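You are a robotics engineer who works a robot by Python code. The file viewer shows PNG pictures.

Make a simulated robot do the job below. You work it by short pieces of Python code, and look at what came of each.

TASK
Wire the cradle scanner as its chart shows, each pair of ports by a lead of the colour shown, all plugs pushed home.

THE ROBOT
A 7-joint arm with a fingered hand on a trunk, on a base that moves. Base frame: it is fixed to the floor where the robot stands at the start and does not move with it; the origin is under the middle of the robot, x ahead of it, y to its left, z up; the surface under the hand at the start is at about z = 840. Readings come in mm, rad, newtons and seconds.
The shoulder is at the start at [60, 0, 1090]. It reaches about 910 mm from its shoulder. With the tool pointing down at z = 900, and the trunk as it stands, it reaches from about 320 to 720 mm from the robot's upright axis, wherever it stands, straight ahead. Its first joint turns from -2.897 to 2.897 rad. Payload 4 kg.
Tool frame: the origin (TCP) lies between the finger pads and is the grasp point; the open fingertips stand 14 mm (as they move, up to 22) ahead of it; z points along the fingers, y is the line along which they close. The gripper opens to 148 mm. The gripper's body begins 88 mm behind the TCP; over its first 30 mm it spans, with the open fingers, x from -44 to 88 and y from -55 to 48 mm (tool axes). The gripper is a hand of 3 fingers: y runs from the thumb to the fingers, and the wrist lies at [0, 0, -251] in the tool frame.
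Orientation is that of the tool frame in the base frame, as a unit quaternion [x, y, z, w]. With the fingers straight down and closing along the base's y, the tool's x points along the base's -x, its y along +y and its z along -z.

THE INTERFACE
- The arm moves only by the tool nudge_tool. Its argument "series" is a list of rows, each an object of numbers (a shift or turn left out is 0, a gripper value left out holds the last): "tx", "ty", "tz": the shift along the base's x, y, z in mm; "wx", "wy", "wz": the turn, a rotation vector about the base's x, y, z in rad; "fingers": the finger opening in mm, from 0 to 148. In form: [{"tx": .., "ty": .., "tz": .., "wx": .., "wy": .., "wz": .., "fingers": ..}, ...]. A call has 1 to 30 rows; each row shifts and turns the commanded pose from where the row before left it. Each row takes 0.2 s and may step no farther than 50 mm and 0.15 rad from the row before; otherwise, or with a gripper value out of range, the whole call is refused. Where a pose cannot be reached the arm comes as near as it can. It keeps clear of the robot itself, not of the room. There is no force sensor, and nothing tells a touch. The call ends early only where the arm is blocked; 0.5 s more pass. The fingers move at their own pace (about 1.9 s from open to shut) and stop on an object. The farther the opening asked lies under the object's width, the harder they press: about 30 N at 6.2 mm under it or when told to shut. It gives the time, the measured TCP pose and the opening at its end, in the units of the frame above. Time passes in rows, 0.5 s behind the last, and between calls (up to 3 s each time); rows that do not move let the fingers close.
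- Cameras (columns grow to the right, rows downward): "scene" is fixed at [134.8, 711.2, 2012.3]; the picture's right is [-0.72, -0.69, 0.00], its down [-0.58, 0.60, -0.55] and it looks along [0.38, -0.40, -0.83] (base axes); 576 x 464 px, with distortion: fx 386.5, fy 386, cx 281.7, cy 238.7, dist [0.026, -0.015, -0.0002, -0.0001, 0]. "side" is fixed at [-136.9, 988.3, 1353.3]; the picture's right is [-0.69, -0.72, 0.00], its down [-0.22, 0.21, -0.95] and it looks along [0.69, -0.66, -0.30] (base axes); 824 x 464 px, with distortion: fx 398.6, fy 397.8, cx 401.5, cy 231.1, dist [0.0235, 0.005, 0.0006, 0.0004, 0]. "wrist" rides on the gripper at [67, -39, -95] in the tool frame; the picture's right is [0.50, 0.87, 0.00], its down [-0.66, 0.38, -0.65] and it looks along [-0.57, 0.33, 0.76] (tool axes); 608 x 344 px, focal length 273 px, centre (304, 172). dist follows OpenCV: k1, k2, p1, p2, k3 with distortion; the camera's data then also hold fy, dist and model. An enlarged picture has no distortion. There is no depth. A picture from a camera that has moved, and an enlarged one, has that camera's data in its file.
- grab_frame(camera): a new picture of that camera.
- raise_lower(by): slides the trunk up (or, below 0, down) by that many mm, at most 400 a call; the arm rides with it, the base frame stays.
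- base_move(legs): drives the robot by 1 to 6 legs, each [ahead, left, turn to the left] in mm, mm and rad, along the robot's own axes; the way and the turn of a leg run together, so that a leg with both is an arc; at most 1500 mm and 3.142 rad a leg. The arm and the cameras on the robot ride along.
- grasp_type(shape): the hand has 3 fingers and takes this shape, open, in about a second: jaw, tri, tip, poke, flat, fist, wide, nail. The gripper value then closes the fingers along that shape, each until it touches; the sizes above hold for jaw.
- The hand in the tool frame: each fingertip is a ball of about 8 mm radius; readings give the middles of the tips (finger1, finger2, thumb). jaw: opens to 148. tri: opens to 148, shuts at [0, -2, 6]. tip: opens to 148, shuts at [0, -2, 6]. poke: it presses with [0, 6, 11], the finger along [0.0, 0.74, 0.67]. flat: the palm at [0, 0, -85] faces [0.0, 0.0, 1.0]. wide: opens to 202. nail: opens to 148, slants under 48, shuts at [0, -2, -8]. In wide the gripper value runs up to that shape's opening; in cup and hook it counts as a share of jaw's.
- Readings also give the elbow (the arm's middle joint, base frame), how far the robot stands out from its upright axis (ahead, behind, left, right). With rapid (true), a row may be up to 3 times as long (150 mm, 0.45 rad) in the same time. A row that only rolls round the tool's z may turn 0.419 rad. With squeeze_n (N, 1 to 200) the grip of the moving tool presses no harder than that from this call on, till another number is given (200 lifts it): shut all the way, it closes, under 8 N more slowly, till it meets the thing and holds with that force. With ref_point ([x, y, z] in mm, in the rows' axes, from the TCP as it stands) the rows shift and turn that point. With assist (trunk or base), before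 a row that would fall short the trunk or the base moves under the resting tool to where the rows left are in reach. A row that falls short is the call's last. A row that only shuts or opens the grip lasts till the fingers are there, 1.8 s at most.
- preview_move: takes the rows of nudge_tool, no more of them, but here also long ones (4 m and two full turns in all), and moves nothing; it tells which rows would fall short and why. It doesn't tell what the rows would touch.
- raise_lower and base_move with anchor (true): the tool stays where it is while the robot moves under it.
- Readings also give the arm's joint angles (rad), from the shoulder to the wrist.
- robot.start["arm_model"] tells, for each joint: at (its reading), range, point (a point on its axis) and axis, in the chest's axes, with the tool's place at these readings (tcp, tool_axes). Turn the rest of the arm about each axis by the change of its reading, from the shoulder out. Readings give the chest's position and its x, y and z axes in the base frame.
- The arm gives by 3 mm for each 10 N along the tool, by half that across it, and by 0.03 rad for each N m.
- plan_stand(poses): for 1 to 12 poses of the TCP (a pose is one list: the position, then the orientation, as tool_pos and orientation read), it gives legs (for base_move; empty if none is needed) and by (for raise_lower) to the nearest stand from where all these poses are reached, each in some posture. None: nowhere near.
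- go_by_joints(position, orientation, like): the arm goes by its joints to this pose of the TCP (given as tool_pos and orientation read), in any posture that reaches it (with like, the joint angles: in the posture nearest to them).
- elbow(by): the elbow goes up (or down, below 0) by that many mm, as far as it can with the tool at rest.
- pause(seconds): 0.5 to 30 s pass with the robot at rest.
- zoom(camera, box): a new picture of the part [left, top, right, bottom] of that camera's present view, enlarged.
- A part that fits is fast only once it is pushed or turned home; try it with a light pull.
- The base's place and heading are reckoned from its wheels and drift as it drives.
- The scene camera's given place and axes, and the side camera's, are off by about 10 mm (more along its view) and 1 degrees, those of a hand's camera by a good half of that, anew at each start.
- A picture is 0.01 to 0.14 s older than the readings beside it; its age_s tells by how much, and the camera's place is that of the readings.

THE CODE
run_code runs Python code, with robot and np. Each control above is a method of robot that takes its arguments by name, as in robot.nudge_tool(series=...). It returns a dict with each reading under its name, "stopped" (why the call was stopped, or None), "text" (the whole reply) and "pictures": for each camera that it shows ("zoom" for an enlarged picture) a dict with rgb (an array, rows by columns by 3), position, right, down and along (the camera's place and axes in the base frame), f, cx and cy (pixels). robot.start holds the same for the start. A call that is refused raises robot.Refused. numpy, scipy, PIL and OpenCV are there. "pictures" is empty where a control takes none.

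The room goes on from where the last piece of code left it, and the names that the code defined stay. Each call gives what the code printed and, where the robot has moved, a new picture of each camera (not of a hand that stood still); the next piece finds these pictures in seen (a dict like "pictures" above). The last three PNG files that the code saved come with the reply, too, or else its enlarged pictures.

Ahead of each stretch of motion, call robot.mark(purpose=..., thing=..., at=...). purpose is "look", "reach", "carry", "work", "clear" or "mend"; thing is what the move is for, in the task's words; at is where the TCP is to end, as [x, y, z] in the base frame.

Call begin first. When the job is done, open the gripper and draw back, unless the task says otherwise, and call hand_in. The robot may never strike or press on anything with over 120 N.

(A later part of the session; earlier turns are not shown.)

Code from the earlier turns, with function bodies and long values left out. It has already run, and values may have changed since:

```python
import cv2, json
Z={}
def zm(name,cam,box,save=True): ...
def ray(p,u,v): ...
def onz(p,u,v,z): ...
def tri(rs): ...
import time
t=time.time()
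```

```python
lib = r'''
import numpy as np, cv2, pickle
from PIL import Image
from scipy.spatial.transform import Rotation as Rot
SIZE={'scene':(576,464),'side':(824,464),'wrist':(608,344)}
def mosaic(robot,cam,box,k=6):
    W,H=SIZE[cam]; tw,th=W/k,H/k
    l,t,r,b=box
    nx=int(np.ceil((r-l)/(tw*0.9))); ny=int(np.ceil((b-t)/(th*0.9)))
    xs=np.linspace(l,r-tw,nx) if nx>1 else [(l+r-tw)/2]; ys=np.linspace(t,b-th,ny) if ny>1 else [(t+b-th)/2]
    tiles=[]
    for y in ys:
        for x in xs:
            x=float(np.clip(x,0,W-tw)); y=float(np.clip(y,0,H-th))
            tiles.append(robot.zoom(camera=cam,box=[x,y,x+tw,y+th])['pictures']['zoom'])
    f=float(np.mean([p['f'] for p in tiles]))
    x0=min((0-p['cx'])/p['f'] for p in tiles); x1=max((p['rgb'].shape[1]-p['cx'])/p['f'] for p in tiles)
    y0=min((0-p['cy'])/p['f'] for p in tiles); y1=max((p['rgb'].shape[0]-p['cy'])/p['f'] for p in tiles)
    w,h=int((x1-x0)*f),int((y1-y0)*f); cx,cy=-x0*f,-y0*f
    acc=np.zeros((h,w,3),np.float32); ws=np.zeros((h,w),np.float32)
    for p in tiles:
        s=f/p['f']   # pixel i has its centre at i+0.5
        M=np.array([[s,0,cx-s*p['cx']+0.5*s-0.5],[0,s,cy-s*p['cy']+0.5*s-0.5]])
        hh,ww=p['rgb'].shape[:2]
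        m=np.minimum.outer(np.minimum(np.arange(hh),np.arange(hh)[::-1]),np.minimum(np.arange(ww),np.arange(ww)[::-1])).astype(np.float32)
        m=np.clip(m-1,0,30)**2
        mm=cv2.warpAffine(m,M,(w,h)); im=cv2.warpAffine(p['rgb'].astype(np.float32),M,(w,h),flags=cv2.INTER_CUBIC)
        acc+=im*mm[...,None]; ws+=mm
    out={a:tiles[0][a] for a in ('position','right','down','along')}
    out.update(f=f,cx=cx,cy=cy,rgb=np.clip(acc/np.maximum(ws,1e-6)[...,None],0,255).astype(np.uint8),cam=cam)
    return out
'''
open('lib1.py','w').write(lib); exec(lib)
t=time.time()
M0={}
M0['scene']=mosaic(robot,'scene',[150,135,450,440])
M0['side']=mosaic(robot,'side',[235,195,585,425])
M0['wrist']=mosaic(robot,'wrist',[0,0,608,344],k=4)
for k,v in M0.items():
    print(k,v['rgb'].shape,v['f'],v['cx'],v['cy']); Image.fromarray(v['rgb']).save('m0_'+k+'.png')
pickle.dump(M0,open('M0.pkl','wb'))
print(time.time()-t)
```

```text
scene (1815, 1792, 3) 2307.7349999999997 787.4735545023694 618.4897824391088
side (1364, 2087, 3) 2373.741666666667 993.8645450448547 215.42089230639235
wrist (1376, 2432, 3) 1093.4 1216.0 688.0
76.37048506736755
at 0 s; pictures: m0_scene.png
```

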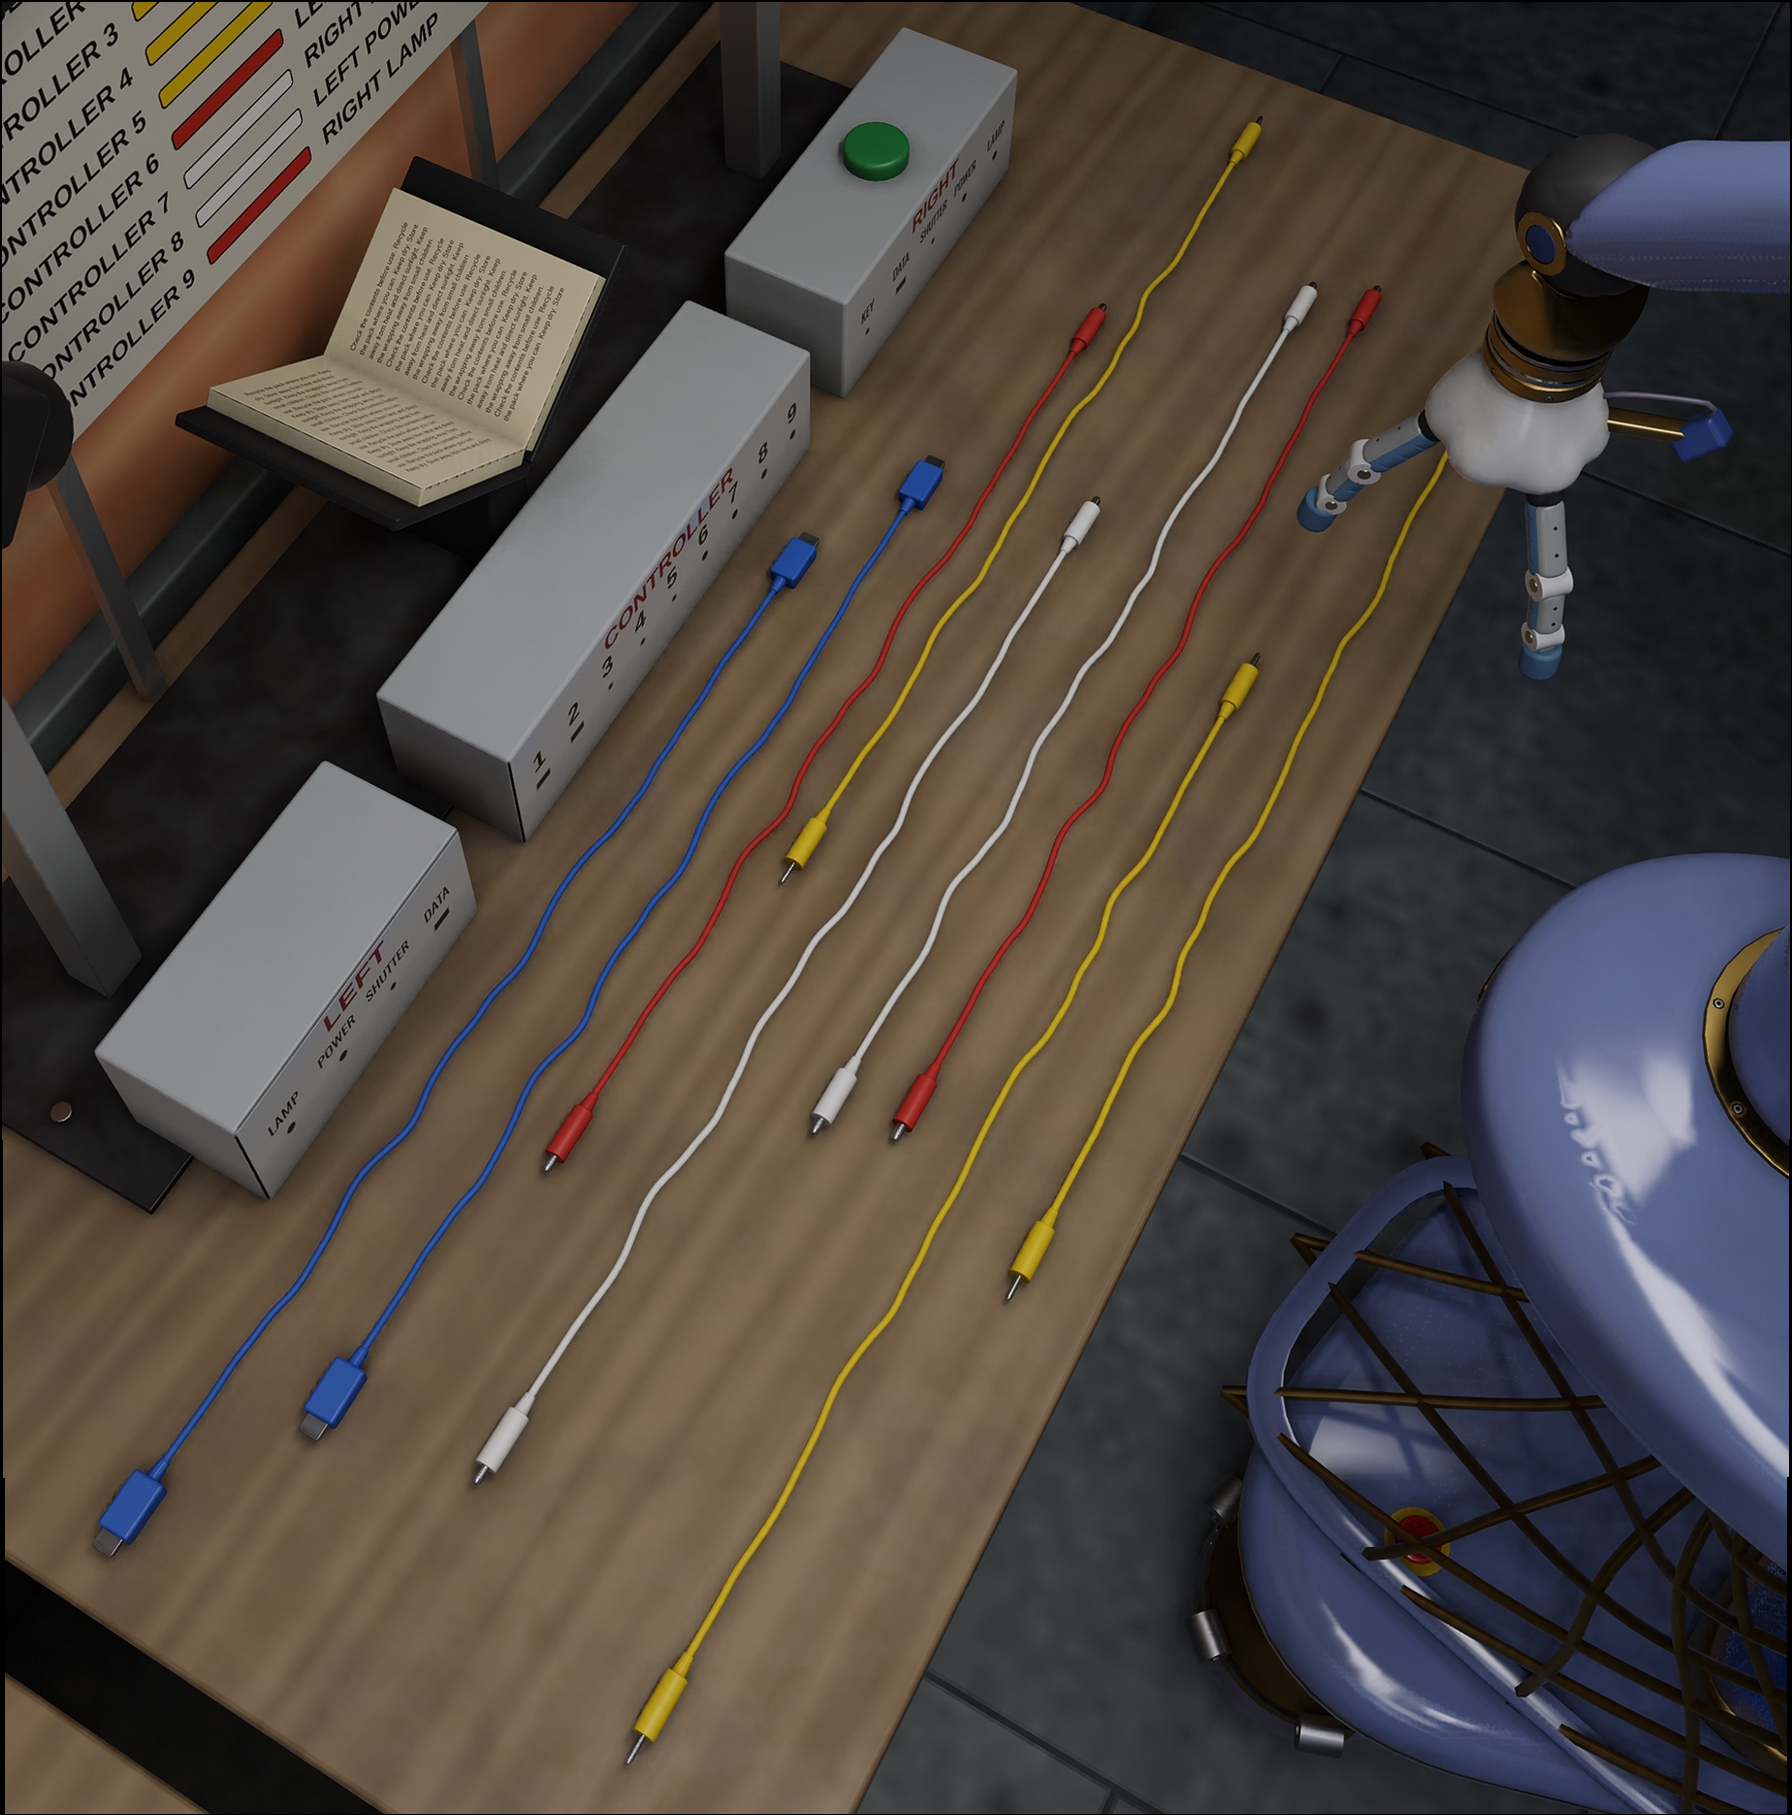

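View /workdir/runs/start0/m0_side.png

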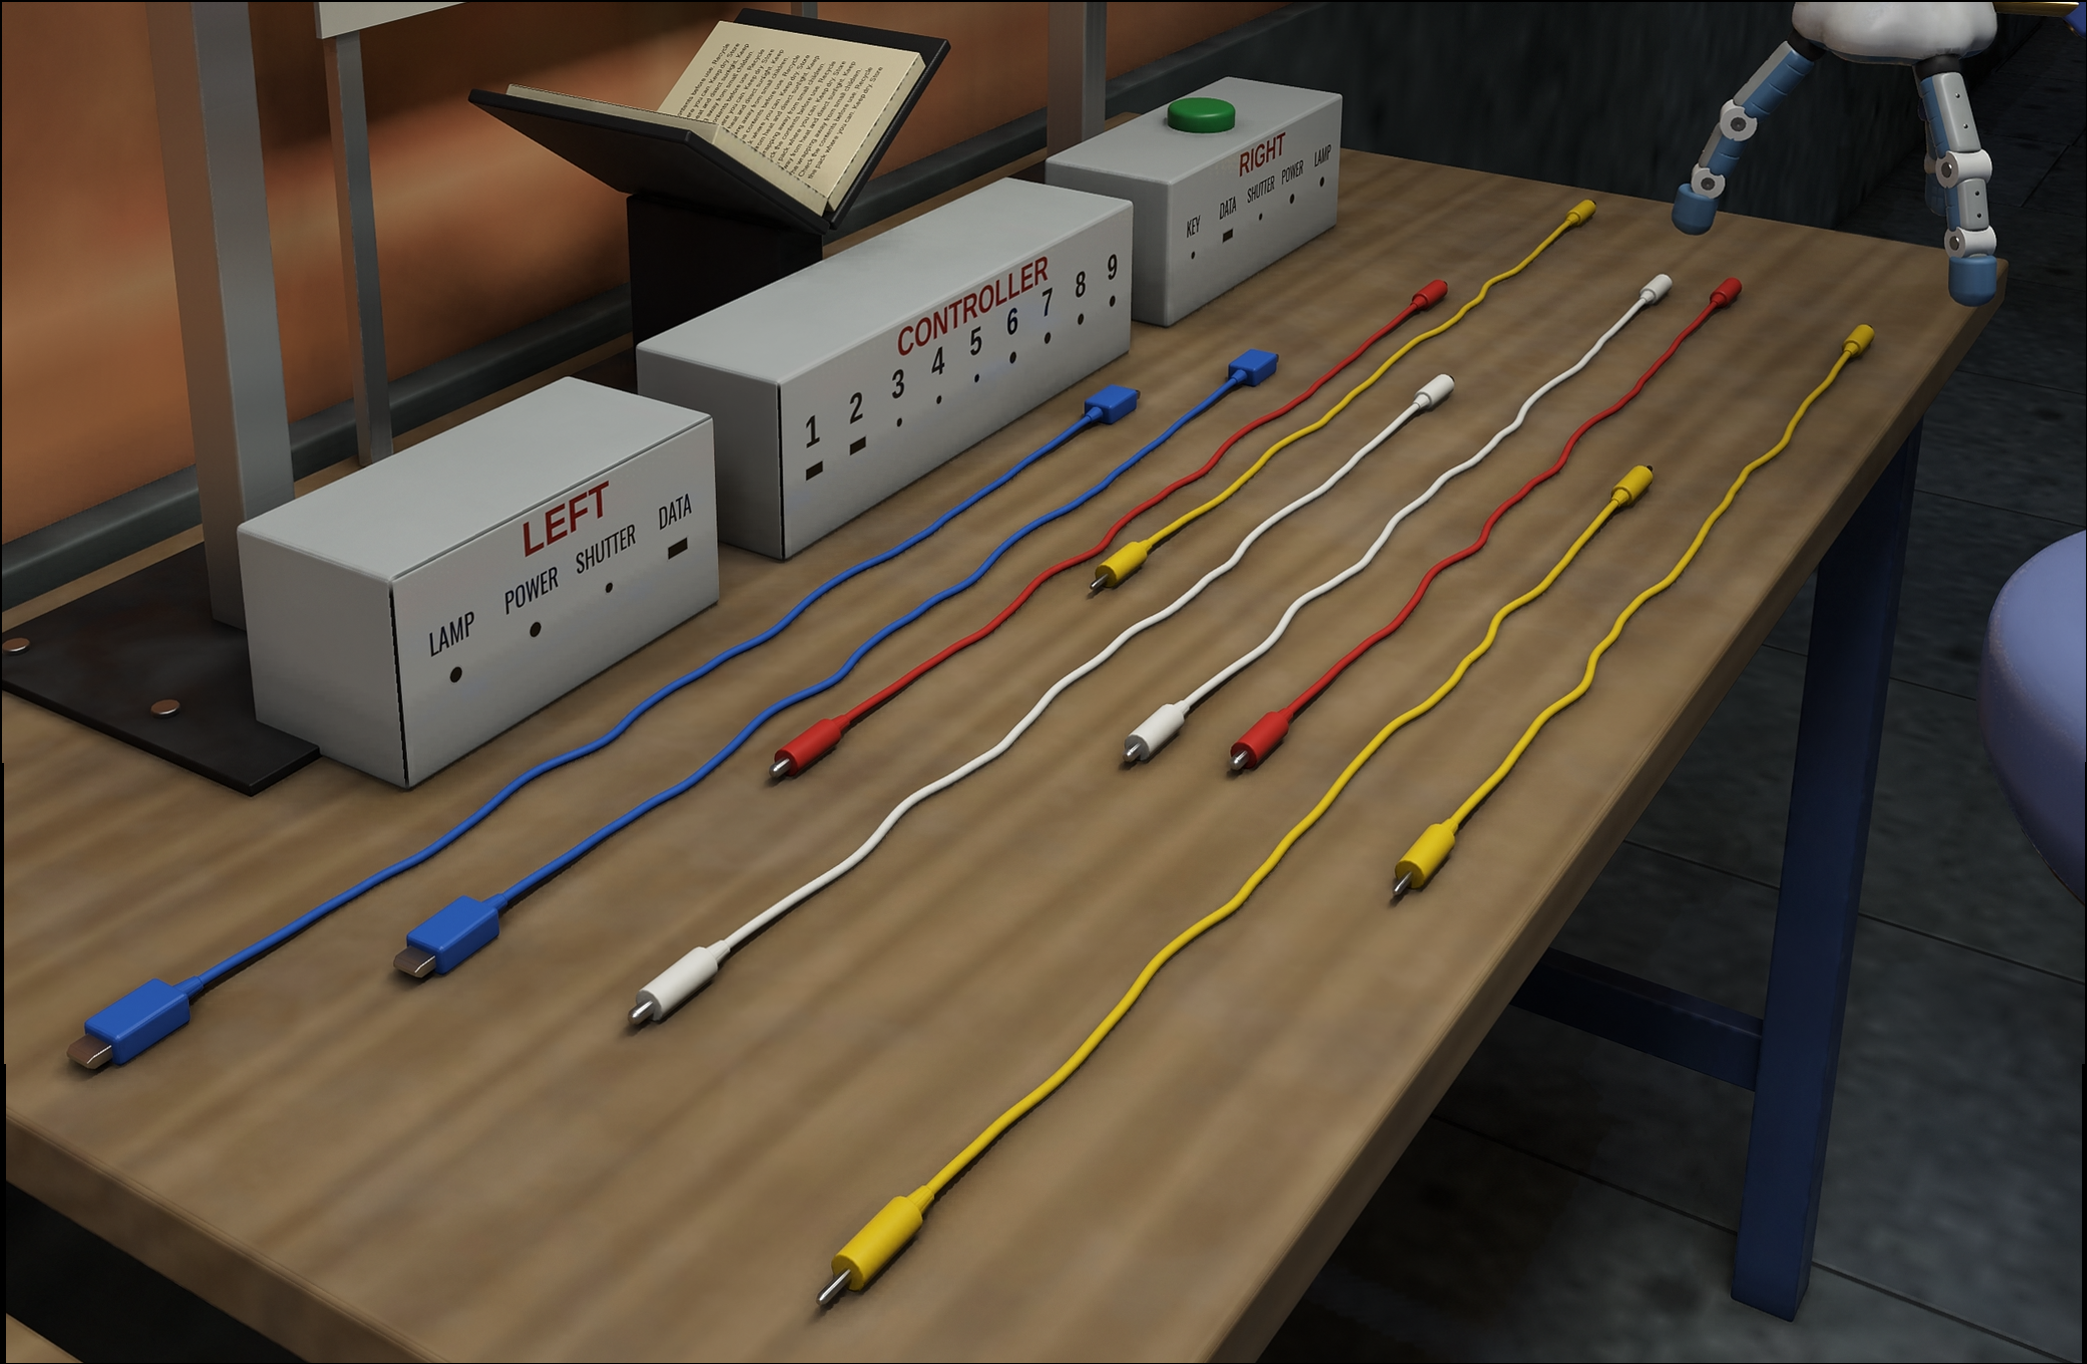

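View /workdir/runs/start0/m0_wrist.png

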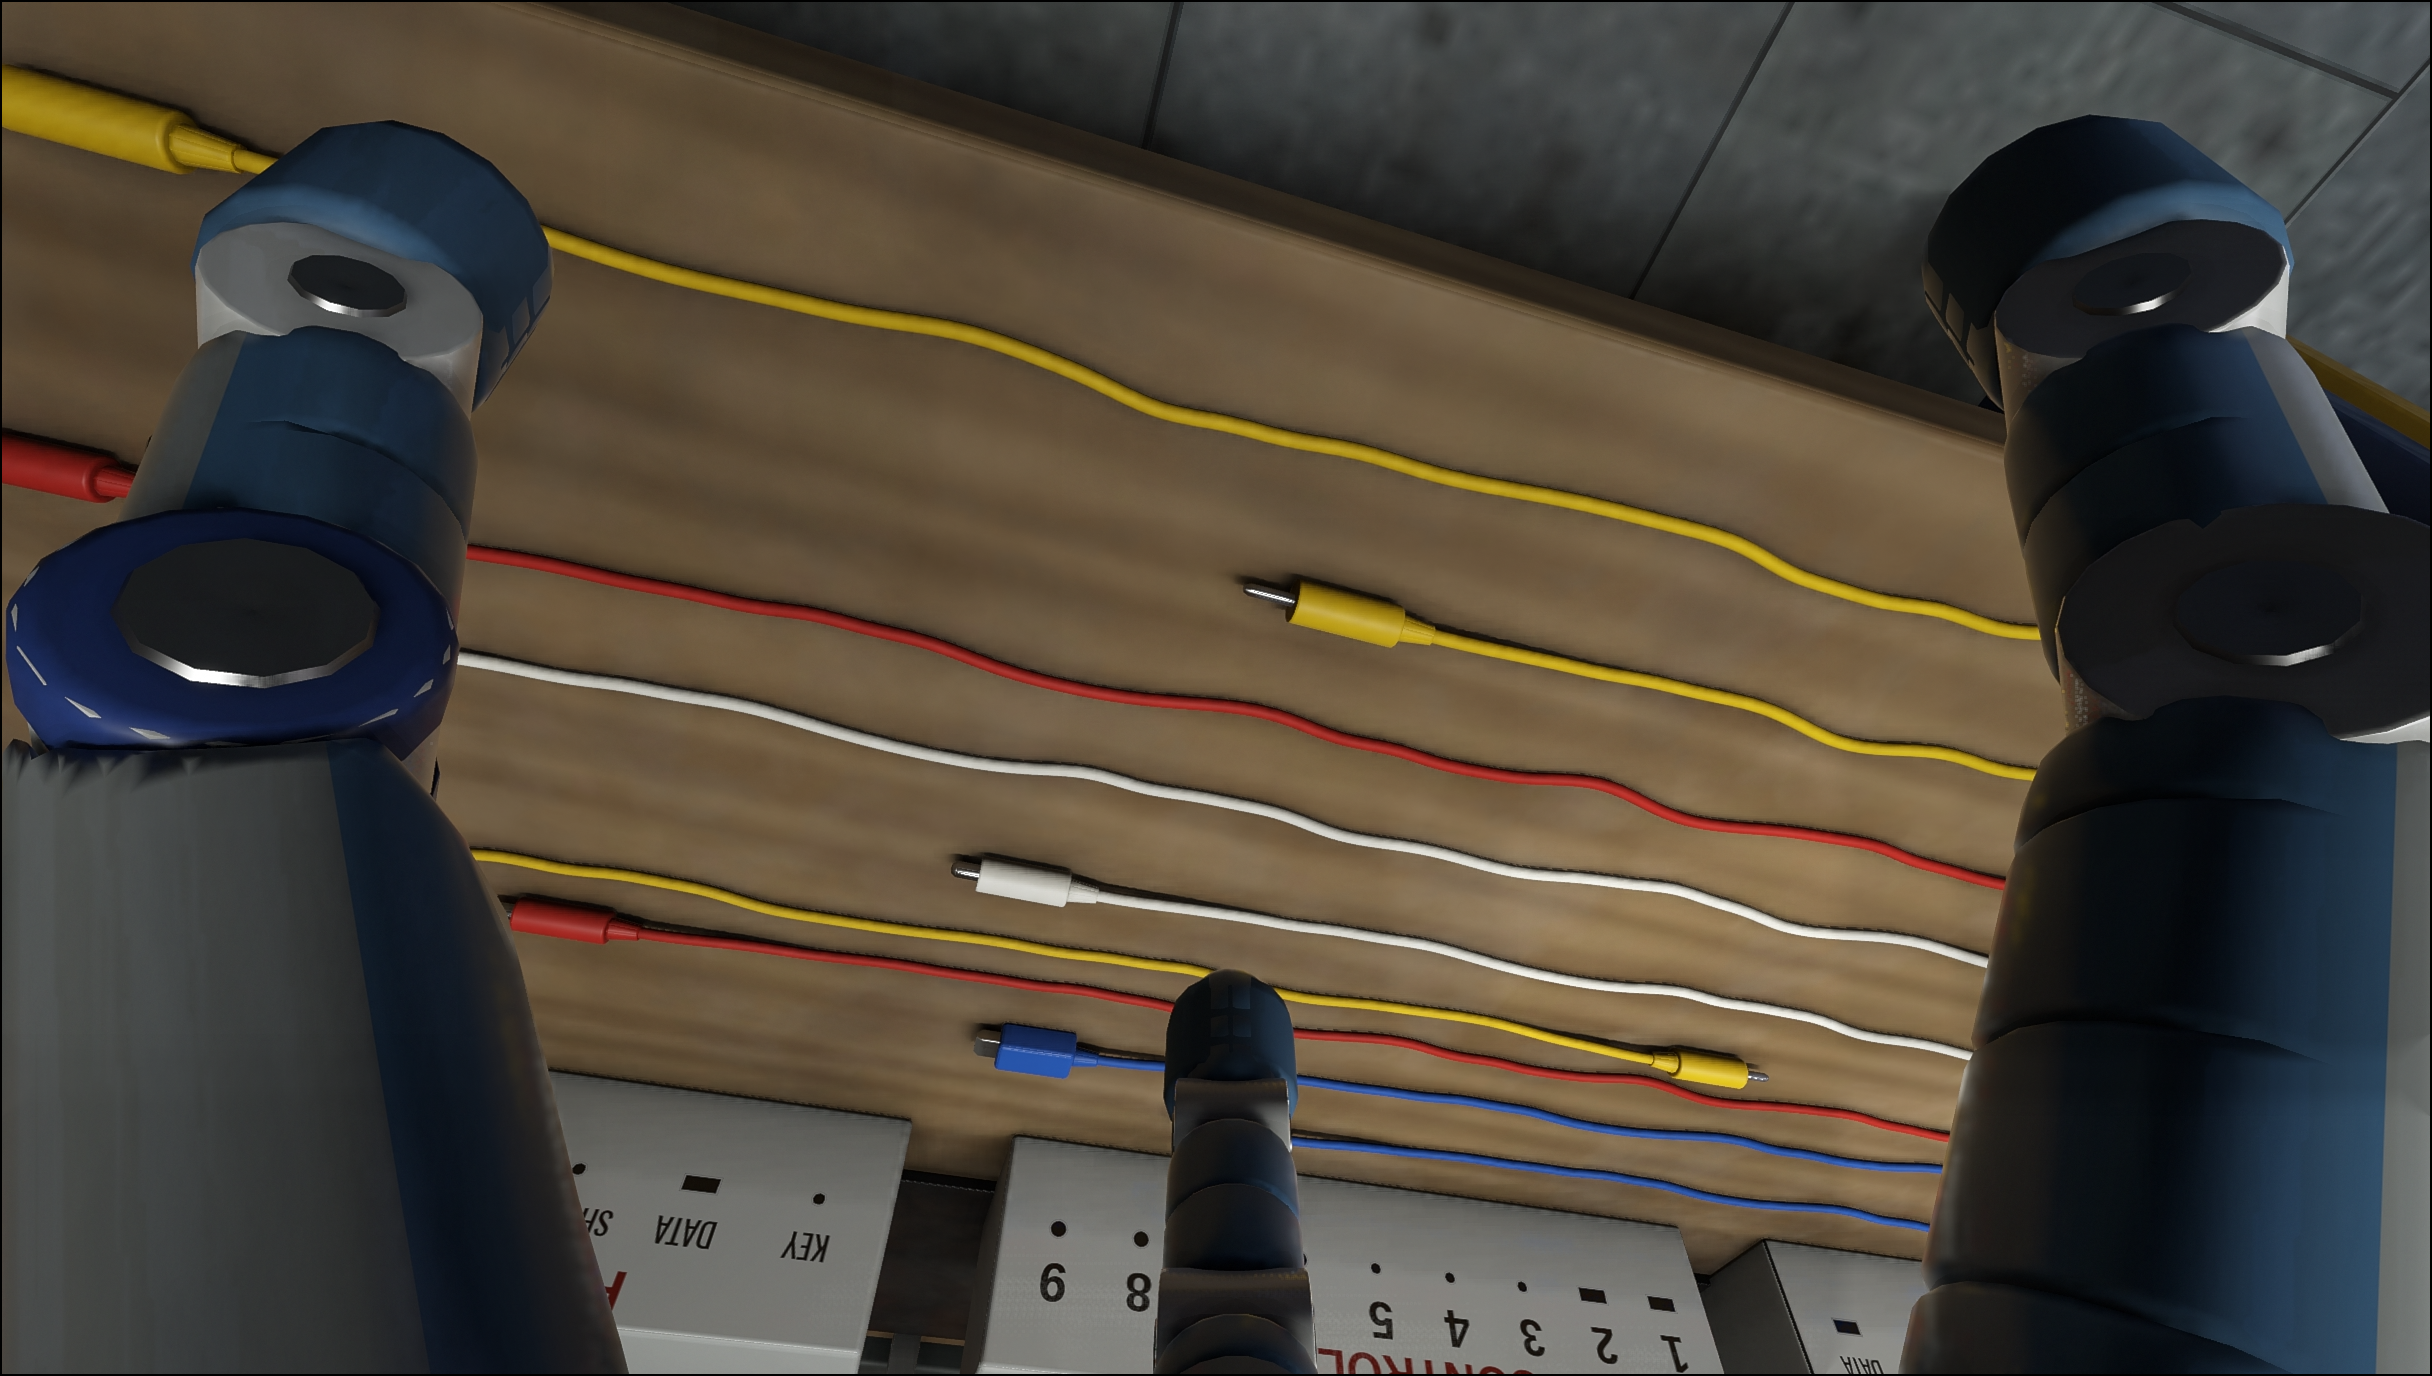

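```python
print(repr(robot.start['tool_pos']),list(robot.start['orientation']),list(robot.start['joint angles']))
np.set_printoptions(precision=4)
print(robot.start['pictures']['wrist']['right'],robot.start['pictures']['wrist']['down'],robot.start['pictures']['wrist']['along'])
np.set_printoptions(precision=2)
lib2=r'''
from scipy import ndimage as ndi
def blob(p,u,v,w=14,h=None):
    h=h or w
    g=p['rgb'].astype(float).mean(2)
    x0,y0=max(int(u)-w,0),max(int(v)-h,0); s=g[y0:int(v)+h+1,x0:int(u)+w+1]
    bg=np.percentile(s,75); lo=np.percentile(s,1)
    lab,n=ndi.label(s<(bg+lo)/2)
    if n==0: return None
    cs=ndi.center_of_mass(np.ones_like(s),lab,range(1,n+1)); ar=ndi.sum(np.ones_like(s),lab,range(1,n+1))
    d=[np.hypot(c[1]+x0+.5-u,c[0]+y0+.5-v)+(1e3 if a<4 else 0) for c,a in zip(cs,ar)]
    i=int(np.argmin(d))+1
    m=ndi.binary_dilation(lab==i,iterations=2)
    lo=np.median(s[lab==i]); wgt=np.clip((bg-s)/(bg-lo),0,1)*m
    wgt[wgt<0.15]=0
    cy,cx=ndi.center_of_mass(wgt)
    return np.array([cx+x0+.5,cy+y0+.5]),wgt.sum()
def nrm(p,uv): return np.array([(uv[0]-p['cx'])/p['f'],(uv[1]-p['cy'])/p['f']])
def camR(p):
    R=np.array([p['right'],p['down'],p['along']],float).T
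    U,_,V=np.linalg.svd(R); return U@V
'''
open('lib2.py','w').write(lib2); exec(lib2)
PN=['LLAMP','LPOWER','LSHUT','LDATA']+['C%d'%i for i in range(1,10)]+['RKEY','RDATA','RSHUT','RPOWER','RLAMP']
ap={'side':dict(zip(PN,[(456,674),(535,629),(609,587),(678,548),(814,470),(857,446),(899,422),(939,400),(977,378),(1013,357),(1047,338),(1080,319),(1112,301),(1193,255),(1228,236),(1260,217),(1292,199),(1322,181)])),
'scene':dict(zip(PN,[(291,1128),(343,1056),(393,986),(442,919),(543,779),(577,732),(610,686),(643,641),(674,598),(705,555),(734,514),(764,474),(792,435),(867,331),(901,285),(933,241),(964,198),(994,155)])),
'wrist':{'RDATA':(701,1184),'RKEY':(819,1199),'C9':(1058,1229),'C8':(1141,1239),'C5':(1376,1268),'C4':(1450,1278),'C3':(1522,1287),'C2':(1592,1296),'C1':(1661,1304),'LDATA':(1847,1327)}}
OBS=[]  # (cam, toolpose or None, point name, normalized xy, sigma)
Tp0=(np.array(robot.start['tool_pos'],float),Rot.from_quat(robot.start['orientation']).as_matrix())
for cam in ap:
    for n,(u,v) in ap[cam].items():
        big=n in('LDATA','RDATA','C1','C2')
        b=blob(M0[cam],u,v,(26 if cam=='wrist' else 16) if big else 12,14 if big else 12)
        print(cam,n,b[0],round(b[1]))
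        OBS.append((cam,Tp0 if cam=='wrist' else None,n,nrm(M0[cam],b[0]),0.4/M0[cam]['f']))
```

```text
[377.0, -90.6, 987.2] [0.0, 1.0, 0.0, 0.0] [0.272, 0.075, -0.009, 2.21, 0.0, 0.857, -1.852]
[-0.4974  0.8676  0.0002] [0.6558 0.3757 0.6548] [ 0.568   0.3259 -0.7557]
side LLAMP [456.11 674.71] 140
side LPOWER [535.43 629.57] 125
side LSHUT [609.12 587.68] 54
side LDATA [677.8  548.42] 226
side C1 [814.4  470.72] 181
side C2 [857.84 445.89] 167
side C3 [899.46 422.35] 33
side C4 [939.09 399.81] 31
side C5 [976.86 378.32] 29
side C6 [1013.06  357.63] 56
side C7 [1047.57  338.01] 52
side C8 [1080.71  319.2 ] 49
side C9 [1112.42  301.18] 47
side RKEY [1193.1   255.27] 20
side RDATA [1227.83  235.58] 85
side RSHUT [1260.68  216.79] 18
side RPOWER [1292.11  198.82] 31
side RLAMP [1322.06  181.81] 31
scene LLAMP [ 291.41 1127.68] 48
scene LPOWER [ 343.39 1055.67] 45
scene LSHUT [393.3  986.17] 22
scene LDATA [441.79 919.21] 91
scene C1 [543.48 778.99] 82
scene C2 [577.4  731.92] 78
scene C3 [610.64 686.26] 18
scene C4 [642.96 641.54] 16
scene C5 [674.35 598.06] 16
scene C6 [705.02 555.58] 30
scene C7 [734.87 514.36] 30
scene C8 [764.09 474.01] 30
scene C9 [792.68 434.63] 28
scene RKEY [867.59 331.08] 13
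scene RDATA [900.88 285.36] 53
scene RSHUT [932.99 240.75] 13
scene RPOWER [964.26 197.48] 22
scene RLAMP [994.61 155.48] 22
wrist RDATA [ 701.11 1184.23] 505
wrist RKEY [ 819.1  1199.05] 99
wrist C9 [1058.57 1228.9 ] 184
wrist C8 [1141.21 1239.21] 175
wrist C5 [1375.85 1268.44] 74
wrist C4 [1450.01 1277.78] 71
wrist C3 [1522.27 1286.82] 68
wrist C2 [1592.63 1295.56] 315
wrist C1 [1661.41 1304.03] 304
wrist LDATA [1846.71 1327.14] 278
at 0 s; pictures: none, as the robot has not moved
```

```python
from scipy.optimize import least_squares
NOM={c:(np.array(M0[c]['position'],float),camR(M0[c])) for c in ('scene','side')}
NOM['wrist']=(Tp0[1].T@(np.array(M0['wrist']['position'])-Tp0[0]),Tp0[1].T@camR(M0['wrist']))
print(NOM['wrist'])
man={'side':{'Lft_t':(391,578),'Lft_b':(408,788),'Lfr_t':(712,416),'Lfr_b':(718,603),'Cfl_t':(779,382),'Cfl_b':(784,560),'Cfr_t':(1132,202),'Cfr_b':(1130,351),'Rfl_t':(1169,182),'Rfl_b':(1166,326),'Rfr_t':(1341,95),'Rfr_b':(1337,224),'Lbl_t':(237,527),'Lbr_t':(570,376),'Cbl_t':(636,346),'Cbr_t':(1015,177),'Rbl_t':(1046,158),'Rbr_t':(1227,76),'scr1':(165,707),
 'f1':(1973,283),'f2':(1694.5,214),
 'pY3L':(823,1299),'pY2L':(1398,892),'pR2L':(1236,764),'pW2L':(1130,755),'pW1L':(636,1017),'pR1L':(777,772),'pY1L':(1094,587)},
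'scene':{'Lft_t':(236,1133),'Lft_b':(269,1200),'Lfr_t':(457,829),'Lfr_b':(477,909),'Cfl_t':(510,762),'Cfl_b':(525,843),'Cfr_t':(809,352),'Cfr_b':(810,445),'Rfl_t':(845,303),'Rfl_b':(843,397),'Rfr_t':(1017,70),'Rfr_b':(1009,167),'Lbl_t':(94,1052),'Lbr_t':(325,760),'Cbl_t':(376,694),'Cbr_t':(690,300),'Rbl_t':(724,255),'Rbr_t':(905,27),'scr1':(61,1111),
 'f1':(1540,661),'f2':(1315,513),
 'pY3L':(630,1759),'pY2L':(1010,1296),'pR2L':(897,1136),'pW2L':(816,1129),'pW1L':(479,1478),'pR1L':(549,1166),'pY1L':(784,878)},
'wrist':{'Rfl_b':(911,1120),'Cfr_b':(1014,1135),'Cfl_b':(1680,1228),'Lfr_b':(1765,1240),'pY1L':(1764,1077)}}
OBS=[o for o in OBS if o[2] in PN]
for cam in man:
    for n,uv in man[cam].items():
        OBS.append((cam,Tp0 if cam=='wrist' else None,n,nrm(M0[cam],uv),(2.5 if n[0]=='f' else 1.5)/M0[cam]['f']))
FIX={'f1':Tp0[0]+Tp0[1]@np.array([70.7,41.1,5.9]),'f2':Tp0[0]+Tp0[1]@np.array([-70.8,41,6.1])}
def campose(cam,x,T=None):
    p,R=NOM[cam]; p=p+x[:3]; R=R@Rot.from_rotvec(x[3:6]).as_matrix()
    if cam=='wrist': return T[0]+T[1]@p,T[1]@R
    return p,R
CI={'scene':0,'side':6,'wrist':12}
def run_ba(verbose=True):
    names=sorted({o[2] for o in OBS}-set(FIX)); idx={n:18+3*i for i,n in enumerate(names)}
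    x0=np.zeros(18+3*len(names))
    for n in names:
        rs=[]
        for cam,T,m,xy,s in OBS:
            if m==n:
                p,R=campose(cam,np.zeros(6),T); d=R@np.r_[xy,1]; rs.append((p,d/np.linalg.norm(d)))
        x0[idx[n]:idx[n]+3]=tri(rs)[0]
    def res(x,split=False):
        P=lambda n:FIX[n] if n in FIX else x[idx[n]:idx[n]+3]
        r=[]
        for cam,T,n,xy,s in OBS:
            p,R=campose(cam,x[CI[cam]:CI[cam]+6],T); q=R.T@(P(n)-p); r+=list((q[:2]/q[2]-xy)/s)
        no=len(r)
        for c,(a,b) in {'scene':(10,.017),'side':(10,.017),'wrist':(4,.009)}.items():
            r+=list(x[CI[c]:CI[c]+3]/a)+list(x[CI[c]+3:CI[c]+6]/b)
        z=np.array([P(n)[2] for n in PN]); r+=list((z-z.mean())/0.1)
        for n in names:
            if n.endswith('_b'):
                r+=list((P(n)[:2]-P(n[:-1]+'t')[:2])/0.5); r.append((P(n)[2]-840)/3)
        for grp in ([n for n in names if n.endswith('_b')],[n for n in names if n.endswith('_t')],[n for n in names if n[0]=='p']):
            z=np.array([P(n)[2] for n in grp]); r+=list((z-z.mean())/0.5)
        return (np.array(r),no) if split else np.array(r)
    s=least_squares(res,x0,x_scale='jac')
    r,no=res(s.x,True)
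    if verbose:
        print('rms',np.sqrt(np.mean(r[:no]**2)),np.abs(r).max())
        C=np.linalg.inv(s.jac.T@s.jac); sd=np.sqrt(np.diag(C))
        for c in CI: print(c,s.x[CI[c]:CI[c]+3],np.degrees(s.x[CI[c]+3:CI[c]+6]),'sd',sd[CI[c]:CI[c]+3],np.degrees(sd[CI[c]+3:CI[c]+6]))
        for n in names: print(n,s.x[idx[n]:idx[n]+3],sd[idx[n]:idx[n]+3])
    return s.x[:18],{n:s.x[idx[n]:idx[n]+3] for n in names}
XC,PT=run_ba()
print(np.array([np.linalg.norm(PT[a]-PT[b]) for a,b in zip(PN,PN[1:])]))
```

```text
(array([ 68.6, -38.7, -96.4]), array([[ 0.5 , -0.66, -0.57],
       [ 0.87,  0.38,  0.33],
       [-0.  , -0.65,  0.76]]))
rms 0.4058721646511837 2.142555972029848
scene [-0.71 -6.2  -4.75] [0.68 0.06 0.73] sd [5.54 4.91 5.48] [0.21 0.22 0.27]
side [ 8.09 -1.79 -6.73] [-0.21 -0.05 -0.16] sd [5.41 5.45 2.44] [0.09 0.26 0.14]
wrist [-5.01  1.13  7.02] [ 0.09 -0.19 -0.01] sd [1.75 2.   2.37] [0.27 0.21 0.22]
C1 [689.34 325.12 877.89] [2.8  2.63 1.01]
C2 [697.78 290.47 877.88] [2.7  2.58 1.01]
C3 [706.06 255.8  877.88] [2.61 2.54 1.01]
C4 [714.41 221.1  877.88] [2.52 2.51 1.01]
C5 [722.76 186.45 877.87] [2.45 2.5  1.01]
C6 [731.14 151.73 877.88] [2.39 2.5  1.01]
C7 [739.43 117.16 877.88] [2.34 2.5  1.01]
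C8 [747.75  82.49 877.88] [2.3  2.52 1.01]
C9 [756.07  47.82 877.88] [2.27 2.55 1.01]
Cbl_t [769.8  369.19 931.62] [3.36 3.07 1.15]
Cbr_t [844.84  43.09 931.8 ] [2.85 3.16 1.16]
Cfl_b [684.63 348.71 839.99] [2.91 2.7  1.1 ]
Cfl_t [684.5  348.65 931.72] [2.89 2.72 1.11]
Cfr_b [763.02  24.84 839.72] [2.33 2.63 1.11]
Cfr_t [763.12  24.99 931.64] [2.31 2.65 1.11]
LDATA [665.79 423.45 877.87] [3.11 2.82 1.01]
LLAMP [633.65 556.54 877.88] [3.61 3.18 1.01]
LPOWER [644.35 512.2  877.88] [3.44 3.05 1.01]
LSHUT [655.1  467.86 877.87] [3.28 2.93 1.01]
Lbl_t [712.76 605.38 931.67] [4.12 3.52 1.15]
Lbr_t [757.93 415.57 931.75] [3.48 3.13 1.15]
Lfr_b [673.66 396.44 839.59] [3.06 2.8  1.1 ]
Lfr_t [673.71 396.23 931.79] [3.05 2.8  1.1 ]
Lft_b [628.22 584.6  840.  ] [3.75 3.29 1.13]
Lft_t [628.1  584.36 931.93] [3.74 3.29 1.1 ]
RDATA [789.56 -91.69 877.87] [2.33 2.81 1.01]
RKEY [779.   -47.41 877.88] [2.28 2.7  1.01]
RLAMP [ 821.53 -224.26  877.88] [2.58 3.25 1.01]
RPOWER [ 810.91 -180.11  877.88] [2.48 3.09 1.01]
RSHUT [ 800.25 -135.87  877.88] [2.39 2.95 1.01]
Rbl_t [857.1    2.58 931.95] [2.88 3.26 1.16]
Rbr_t [ 913.46 -231.56  931.84] [3.24 4.   1.16]
Rfl_b [774.1  -19.13 839.78] [2.33 2.7  1.11]
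Rfl_t [774.16 -19.06 931.72] [2.32 2.72 1.11]
Rfr_b [ 829.78 -252.53  839.93] [2.76 3.47 1.14]
Rfr_t [ 829.94 -252.28  931.6 ] [2.75 3.48 1.13]
pR1L [533.33 473.63 843.57] [3.14 2.79 1.13]
pR2L [410.94 336.37 843.7 ] [2.27 2.27 1.13]
pW1L [443.58 605.85 843.69] [3.54 3.2  1.12]
pW2L [444.81 362.57 843.75] [2.45 2.36 1.13]
pY1L [558.62 266.17 843.94] [2.31 2.21 1.07]
pY2L [312.05 360.72 843.66] [2.27 2.38 1.13]
pY3L [301.61 642.26 843.78] [3.55 3.4  1.13]
scr1 [744.63 630.16 846.16] [4.48 3.71 1.68]
[ 45.61  45.62  45.68 101.1   35.67  35.65  35.68  35.65  35.72  35.55  35.65  35.66  97.96  45.52  45.45  45.51  45.41]
at 0 s; pictures: none, as the robot has not moved
```

```python
Uv=PT['LLAMP']-PT['RLAMP']; Uv[2]=0; Uv/=np.linalg.norm(Uv); Fv=np.array([Uv[1],-Uv[0],0]); Zv=np.array([0,0,1.])
B=np.array([Fv,Uv,Zv]).T
print(np.degrees(np.arctan2(Fv[1],Fv[0])))
for n in PN: print(n,B.T@PT[n])
def cal(p,cam=None,T=None):
    cam=cam or p['cam']; T=T or p.get('T')
    pos,R=campose(cam,XC[CI[cam]:CI[cam]+6],T)
    return dict(rgb=p['rgb'],f=p['f'],cx=p['cx'],cy=p['cy'],position=pos,right=R[:,0],down=R[:,1],along=R[:,2],R=R)
def proj(c,X):
    q=(np.asarray(X,float)-c['position'])@c['R']
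    return np.stack([q[...,0]/q[...,2]*c['f']+c['cx'],q[...,1]/q[...,2]*c['f']+c['cy']],-1)
def ortho(c,f0,f1,u0,u1,z,s=1.6,grid=50):
    # picture: up = toward boxes, left = +u
    W=int((u1-u0)*s);H=int((f1-f0)*s)
    uu=u1-(np.arange(W)+.5)/s; ff=f1-(np.arange(H)+.5)/s
    X=ff[:,None,None]*Fv+uu[None,:,None]*Uv+z*Zv
    uv=(proj(c,X)-.5).astype(np.float32)
    im=cv2.remap(c['rgb'],uv[...,0],uv[...,1],cv2.INTER_CUBIC)
    if grid:
        ov=im.copy()
        for u in np.arange(np.ceil(u0/grid)*grid,u1,grid):
            x=int((u1-u)*s); cv2.line(ov,(x,0),(x,H),(255,255,255),1); cv2.putText(im,'%d'%u,(x+2,H-4),0,.4,(255,255,255),1); cv2.putText(ov,'%d'%u,(x+2,H-4),0,.4,(255,255,255),1)
        for f in np.arange(np.ceil(f0/grid)*grid,f1,grid):
            y=int((f1-f)*s); cv2.line(ov,(0,y),(W,y),(255,255,255),1); cv2.putText(im,'%d'%f,(2,y-2),0,.4,(255,255,255),1); cv2.putText(ov,'%d'%f,(2,y-2),0,.4,(255,255,255),1)
        im=cv2.addWeighted(im,.75,ov,.25,0)
    return im
M0['wrist']['T']=Tp0
C0={k:cal(v) for k,v in M0.items()}
Image.fromarray(ortho(C0['scene'],300,820,-520,680,844)).save('top.png')
ims=[ortho(C0['wrist'],420,480,-170,-90,845,s=8,grid=10),ortho(C0['wrist'],530,590,-190,-110,845,s=8,grid=10),ortho(C0['wrist'],640,700,-180,-100,845,s=8,grid=10)]
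Image.fromarray(np.hstack(ims)).save('pl.png')
```

```text
13.529592593657034
LLAMP [746.27 392.86 877.88]
LPOWER [746.29 347.24 877.88]
LSHUT [746.37 301.62 877.87]
LDATA [746.38 255.94 877.87]
C1 [746.27 154.83 877.89]
C2 [746.37 119.16 877.88]
C3 [746.31  83.52 877.88]
C4 [746.31  47.84 877.88]
C5 [746.33  12.19 877.87]
C6 [746.35 -23.53 877.88]
C7 [746.33 -59.08 877.88]
C8 [746.3  -94.73 877.88]
C9 [ 746.28 -130.39  877.88]
RKEY [ 746.29 -228.34  877.88]
RDATA [ 746.2  -273.86  877.87]
RSHUT [ 746.26 -319.31  877.88]
RPOWER [ 746.27 -364.82  877.88]
RLAMP [ 746.27 -410.23  877.88]
at 0 s; pictures: top.png, pl.png
```

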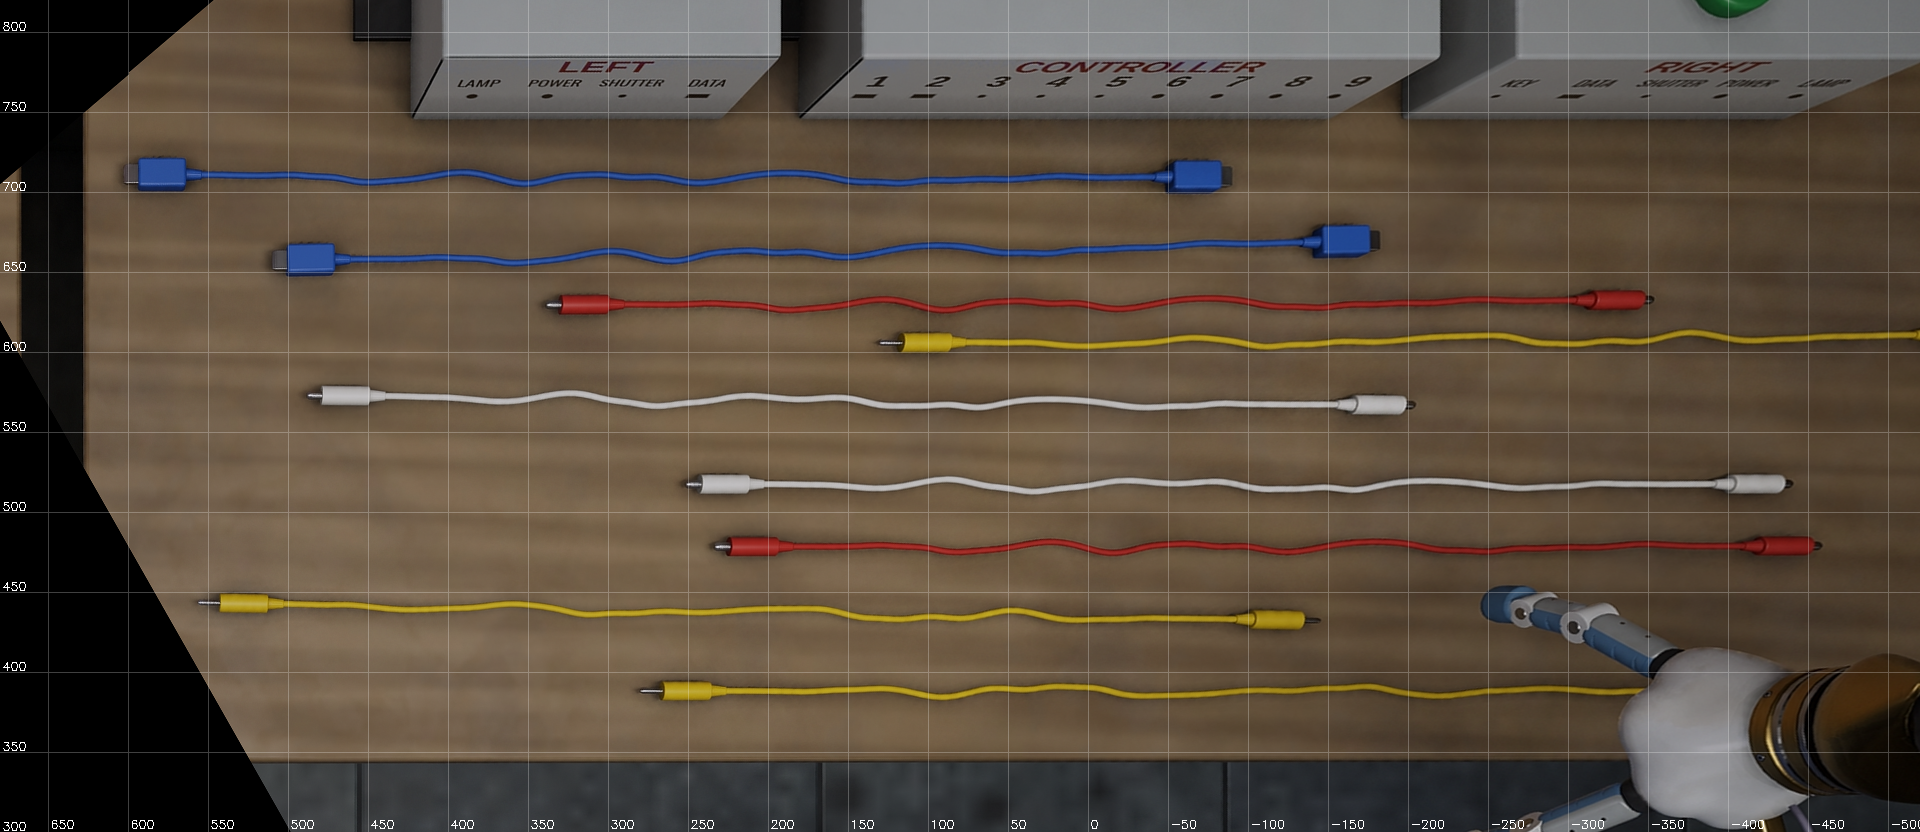

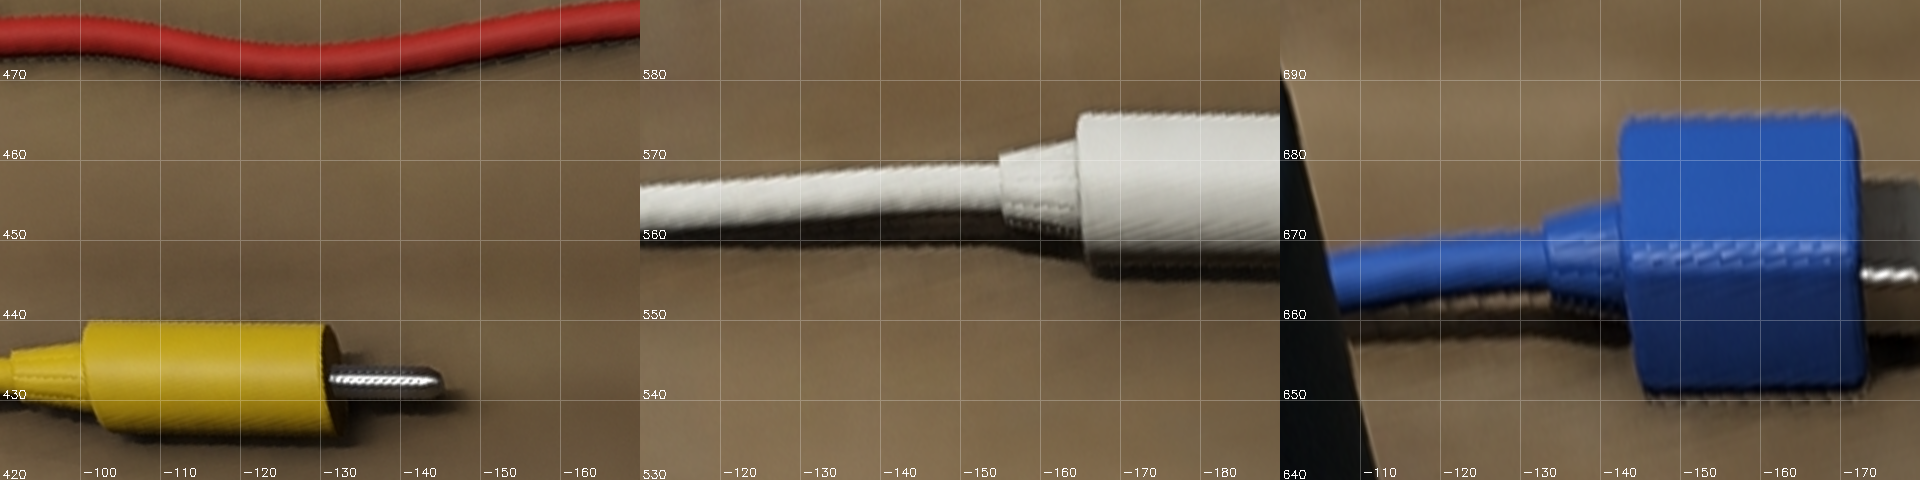

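```python
def rawcal(p,cam):
    pos,R=campose(cam,XC[CI[cam]:CI[cam]+6]); q=dict(p); q.update(position=pos,right=R[:,0],down=R[:,1],along=R[:,2],R=R); return q
sd=rawcal(robot.start['pictures']['side'],'side'); sc=rawcal(robot.start['pictures']['scene'],'scene')
def tang(p,u,v,c=(60,0)):
    o,d=ray(p,u,v); t=((np.array(c)-o[:2])@d[:2])/(d[:2]@d[:2]); X=o+t*d; return X,np.linalg.norm(X[:2]-c)
print('platform',tang(sd,569,308))
for uv in [(396,322),(400,298),(415,284),(440,279),(400,345),(420,380),(450,402)]:
    print(uv,[ (B.T@onz(sc,*uv,z)) for z in (900,940)])
print('base',[B.T@onz(sc,*uv,z) for uv,z in [((352,410),60),((358,372),250),((362,360),450)]])
# scanner parts
for n,a,b in [('lampL near',(251,48),(75,160)),('lampL far',(336,59),(179,103)),('lampR',(371,68),(216,45)),('lampR2',(428,71),(284,11)),('camL',(285,137),(141,207)),('camR',(410,124),(266,76)),('chartTL',(279,92),(128,148)),]:
    X,e=tri([ray(sd,*a),ray(sc,*b)]); print(n,B.T@X,np.round(e,1))
for n,a,b in [('cradle L front',(688,131),(396,519)),('cradle R front',(949,41),(624,246)),('cradle bottom front',(826,228),(531,466)),('button',(1201,107),(875,146))]:
    X,e=tri([ray(C0['side'],*a),ray(C0['scene'],*b)]); print(n,B.T@X,np.round(e,1))
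zm('r1','side',[500,150,824,464]); zm('r2','scene',[330,200,576,464]);
```

```text
platform (array([229.26,  65.83, 855.87]), np.float64(181.6091855811807))
(396, 322) [array([223.57,  99.43, 900.  ]), array([226.16, 119.46, 940.  ])]
(400, 298) [array([240.35,  18.15, 900.  ]), array([242.34,  41.12, 940.  ])]
(415, 284) [array([215.85, -52.01, 900.  ]), array([218.72, -26.51, 940.  ])]
(440, 279) [array([ 152.39, -108.71,  900.  ]), array([157.55, -81.16, 940.  ])]
(400, 345) [array([189.02, 160.65, 900.  ]), array([192.86, 178.47, 940.  ])]
(420, 380) [array([107.76, 227.11, 900.  ]), array([114.53, 242.53, 940.  ])]
(450, 402) [array([ 20.69, 242.52, 900.  ]), array([ 30.61, 257.38, 940.  ])]
base [array([196.4 , 190.51,  60.  ]), array([245.94,  79.12, 250.  ]), array([256.28,  93.32, 450.  ])]
lampL near [ 919.44  363.66 1461.59] [11.7 11.7]
lampL far [ 871.55  121.06 1453.72] [1. 1.]
lampR [ 939.56 -121.28 1450.29] [0.7 0.7]
lampR2 [ 865.95 -358.6  1452.78] [1.9 1.9]
camL [ 892.86  304.07 1264.91] [4. 4.]
camR [ 902.89 -302.26 1270.26] [0.1 0.1]
chartTL [ 963.26  236.27 1369.05] [5.6 5.6]
cradle L front [ 842.47  125.08 1025.62] [0.1 0.1]
cradle R front [ 840.66 -101.66 1025.19] [0.6 0.6]
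cradle bottom front [842.72  11.49 943.89] [1.5 1.5]
button [ 790.83 -317.45  944.43] [0.1 0.1]
r1 (460, 824, 3) {'position': array([-136.9,  988.3, 1353.3]), 'right': array([-0.69, -0.72,  0.  ]), 'down': array([-0.22,  0.21, -0.95]), 'along': array([ 0.69, -0.66, -0.3 ]), 'f': 587.9, 'cx': 209.3, 'cy': 119.5, 'age_s': 0.069}
r2 (461, 576, 3) {'position': array([ 134.8,  711.2, 2012.3]), 'right': array([-0.72, -0.69,  0.  ]), 'down': array([-0.58,  0.6 , -0.55]), 'along': array([ 0.38, -0.4 , -0.83]), 'f': 677.8, 'cx': 54.7, 'cy': 67.8, 'age_s': 0.108}
at 0 s; pictures: r1.png, r2.png
```

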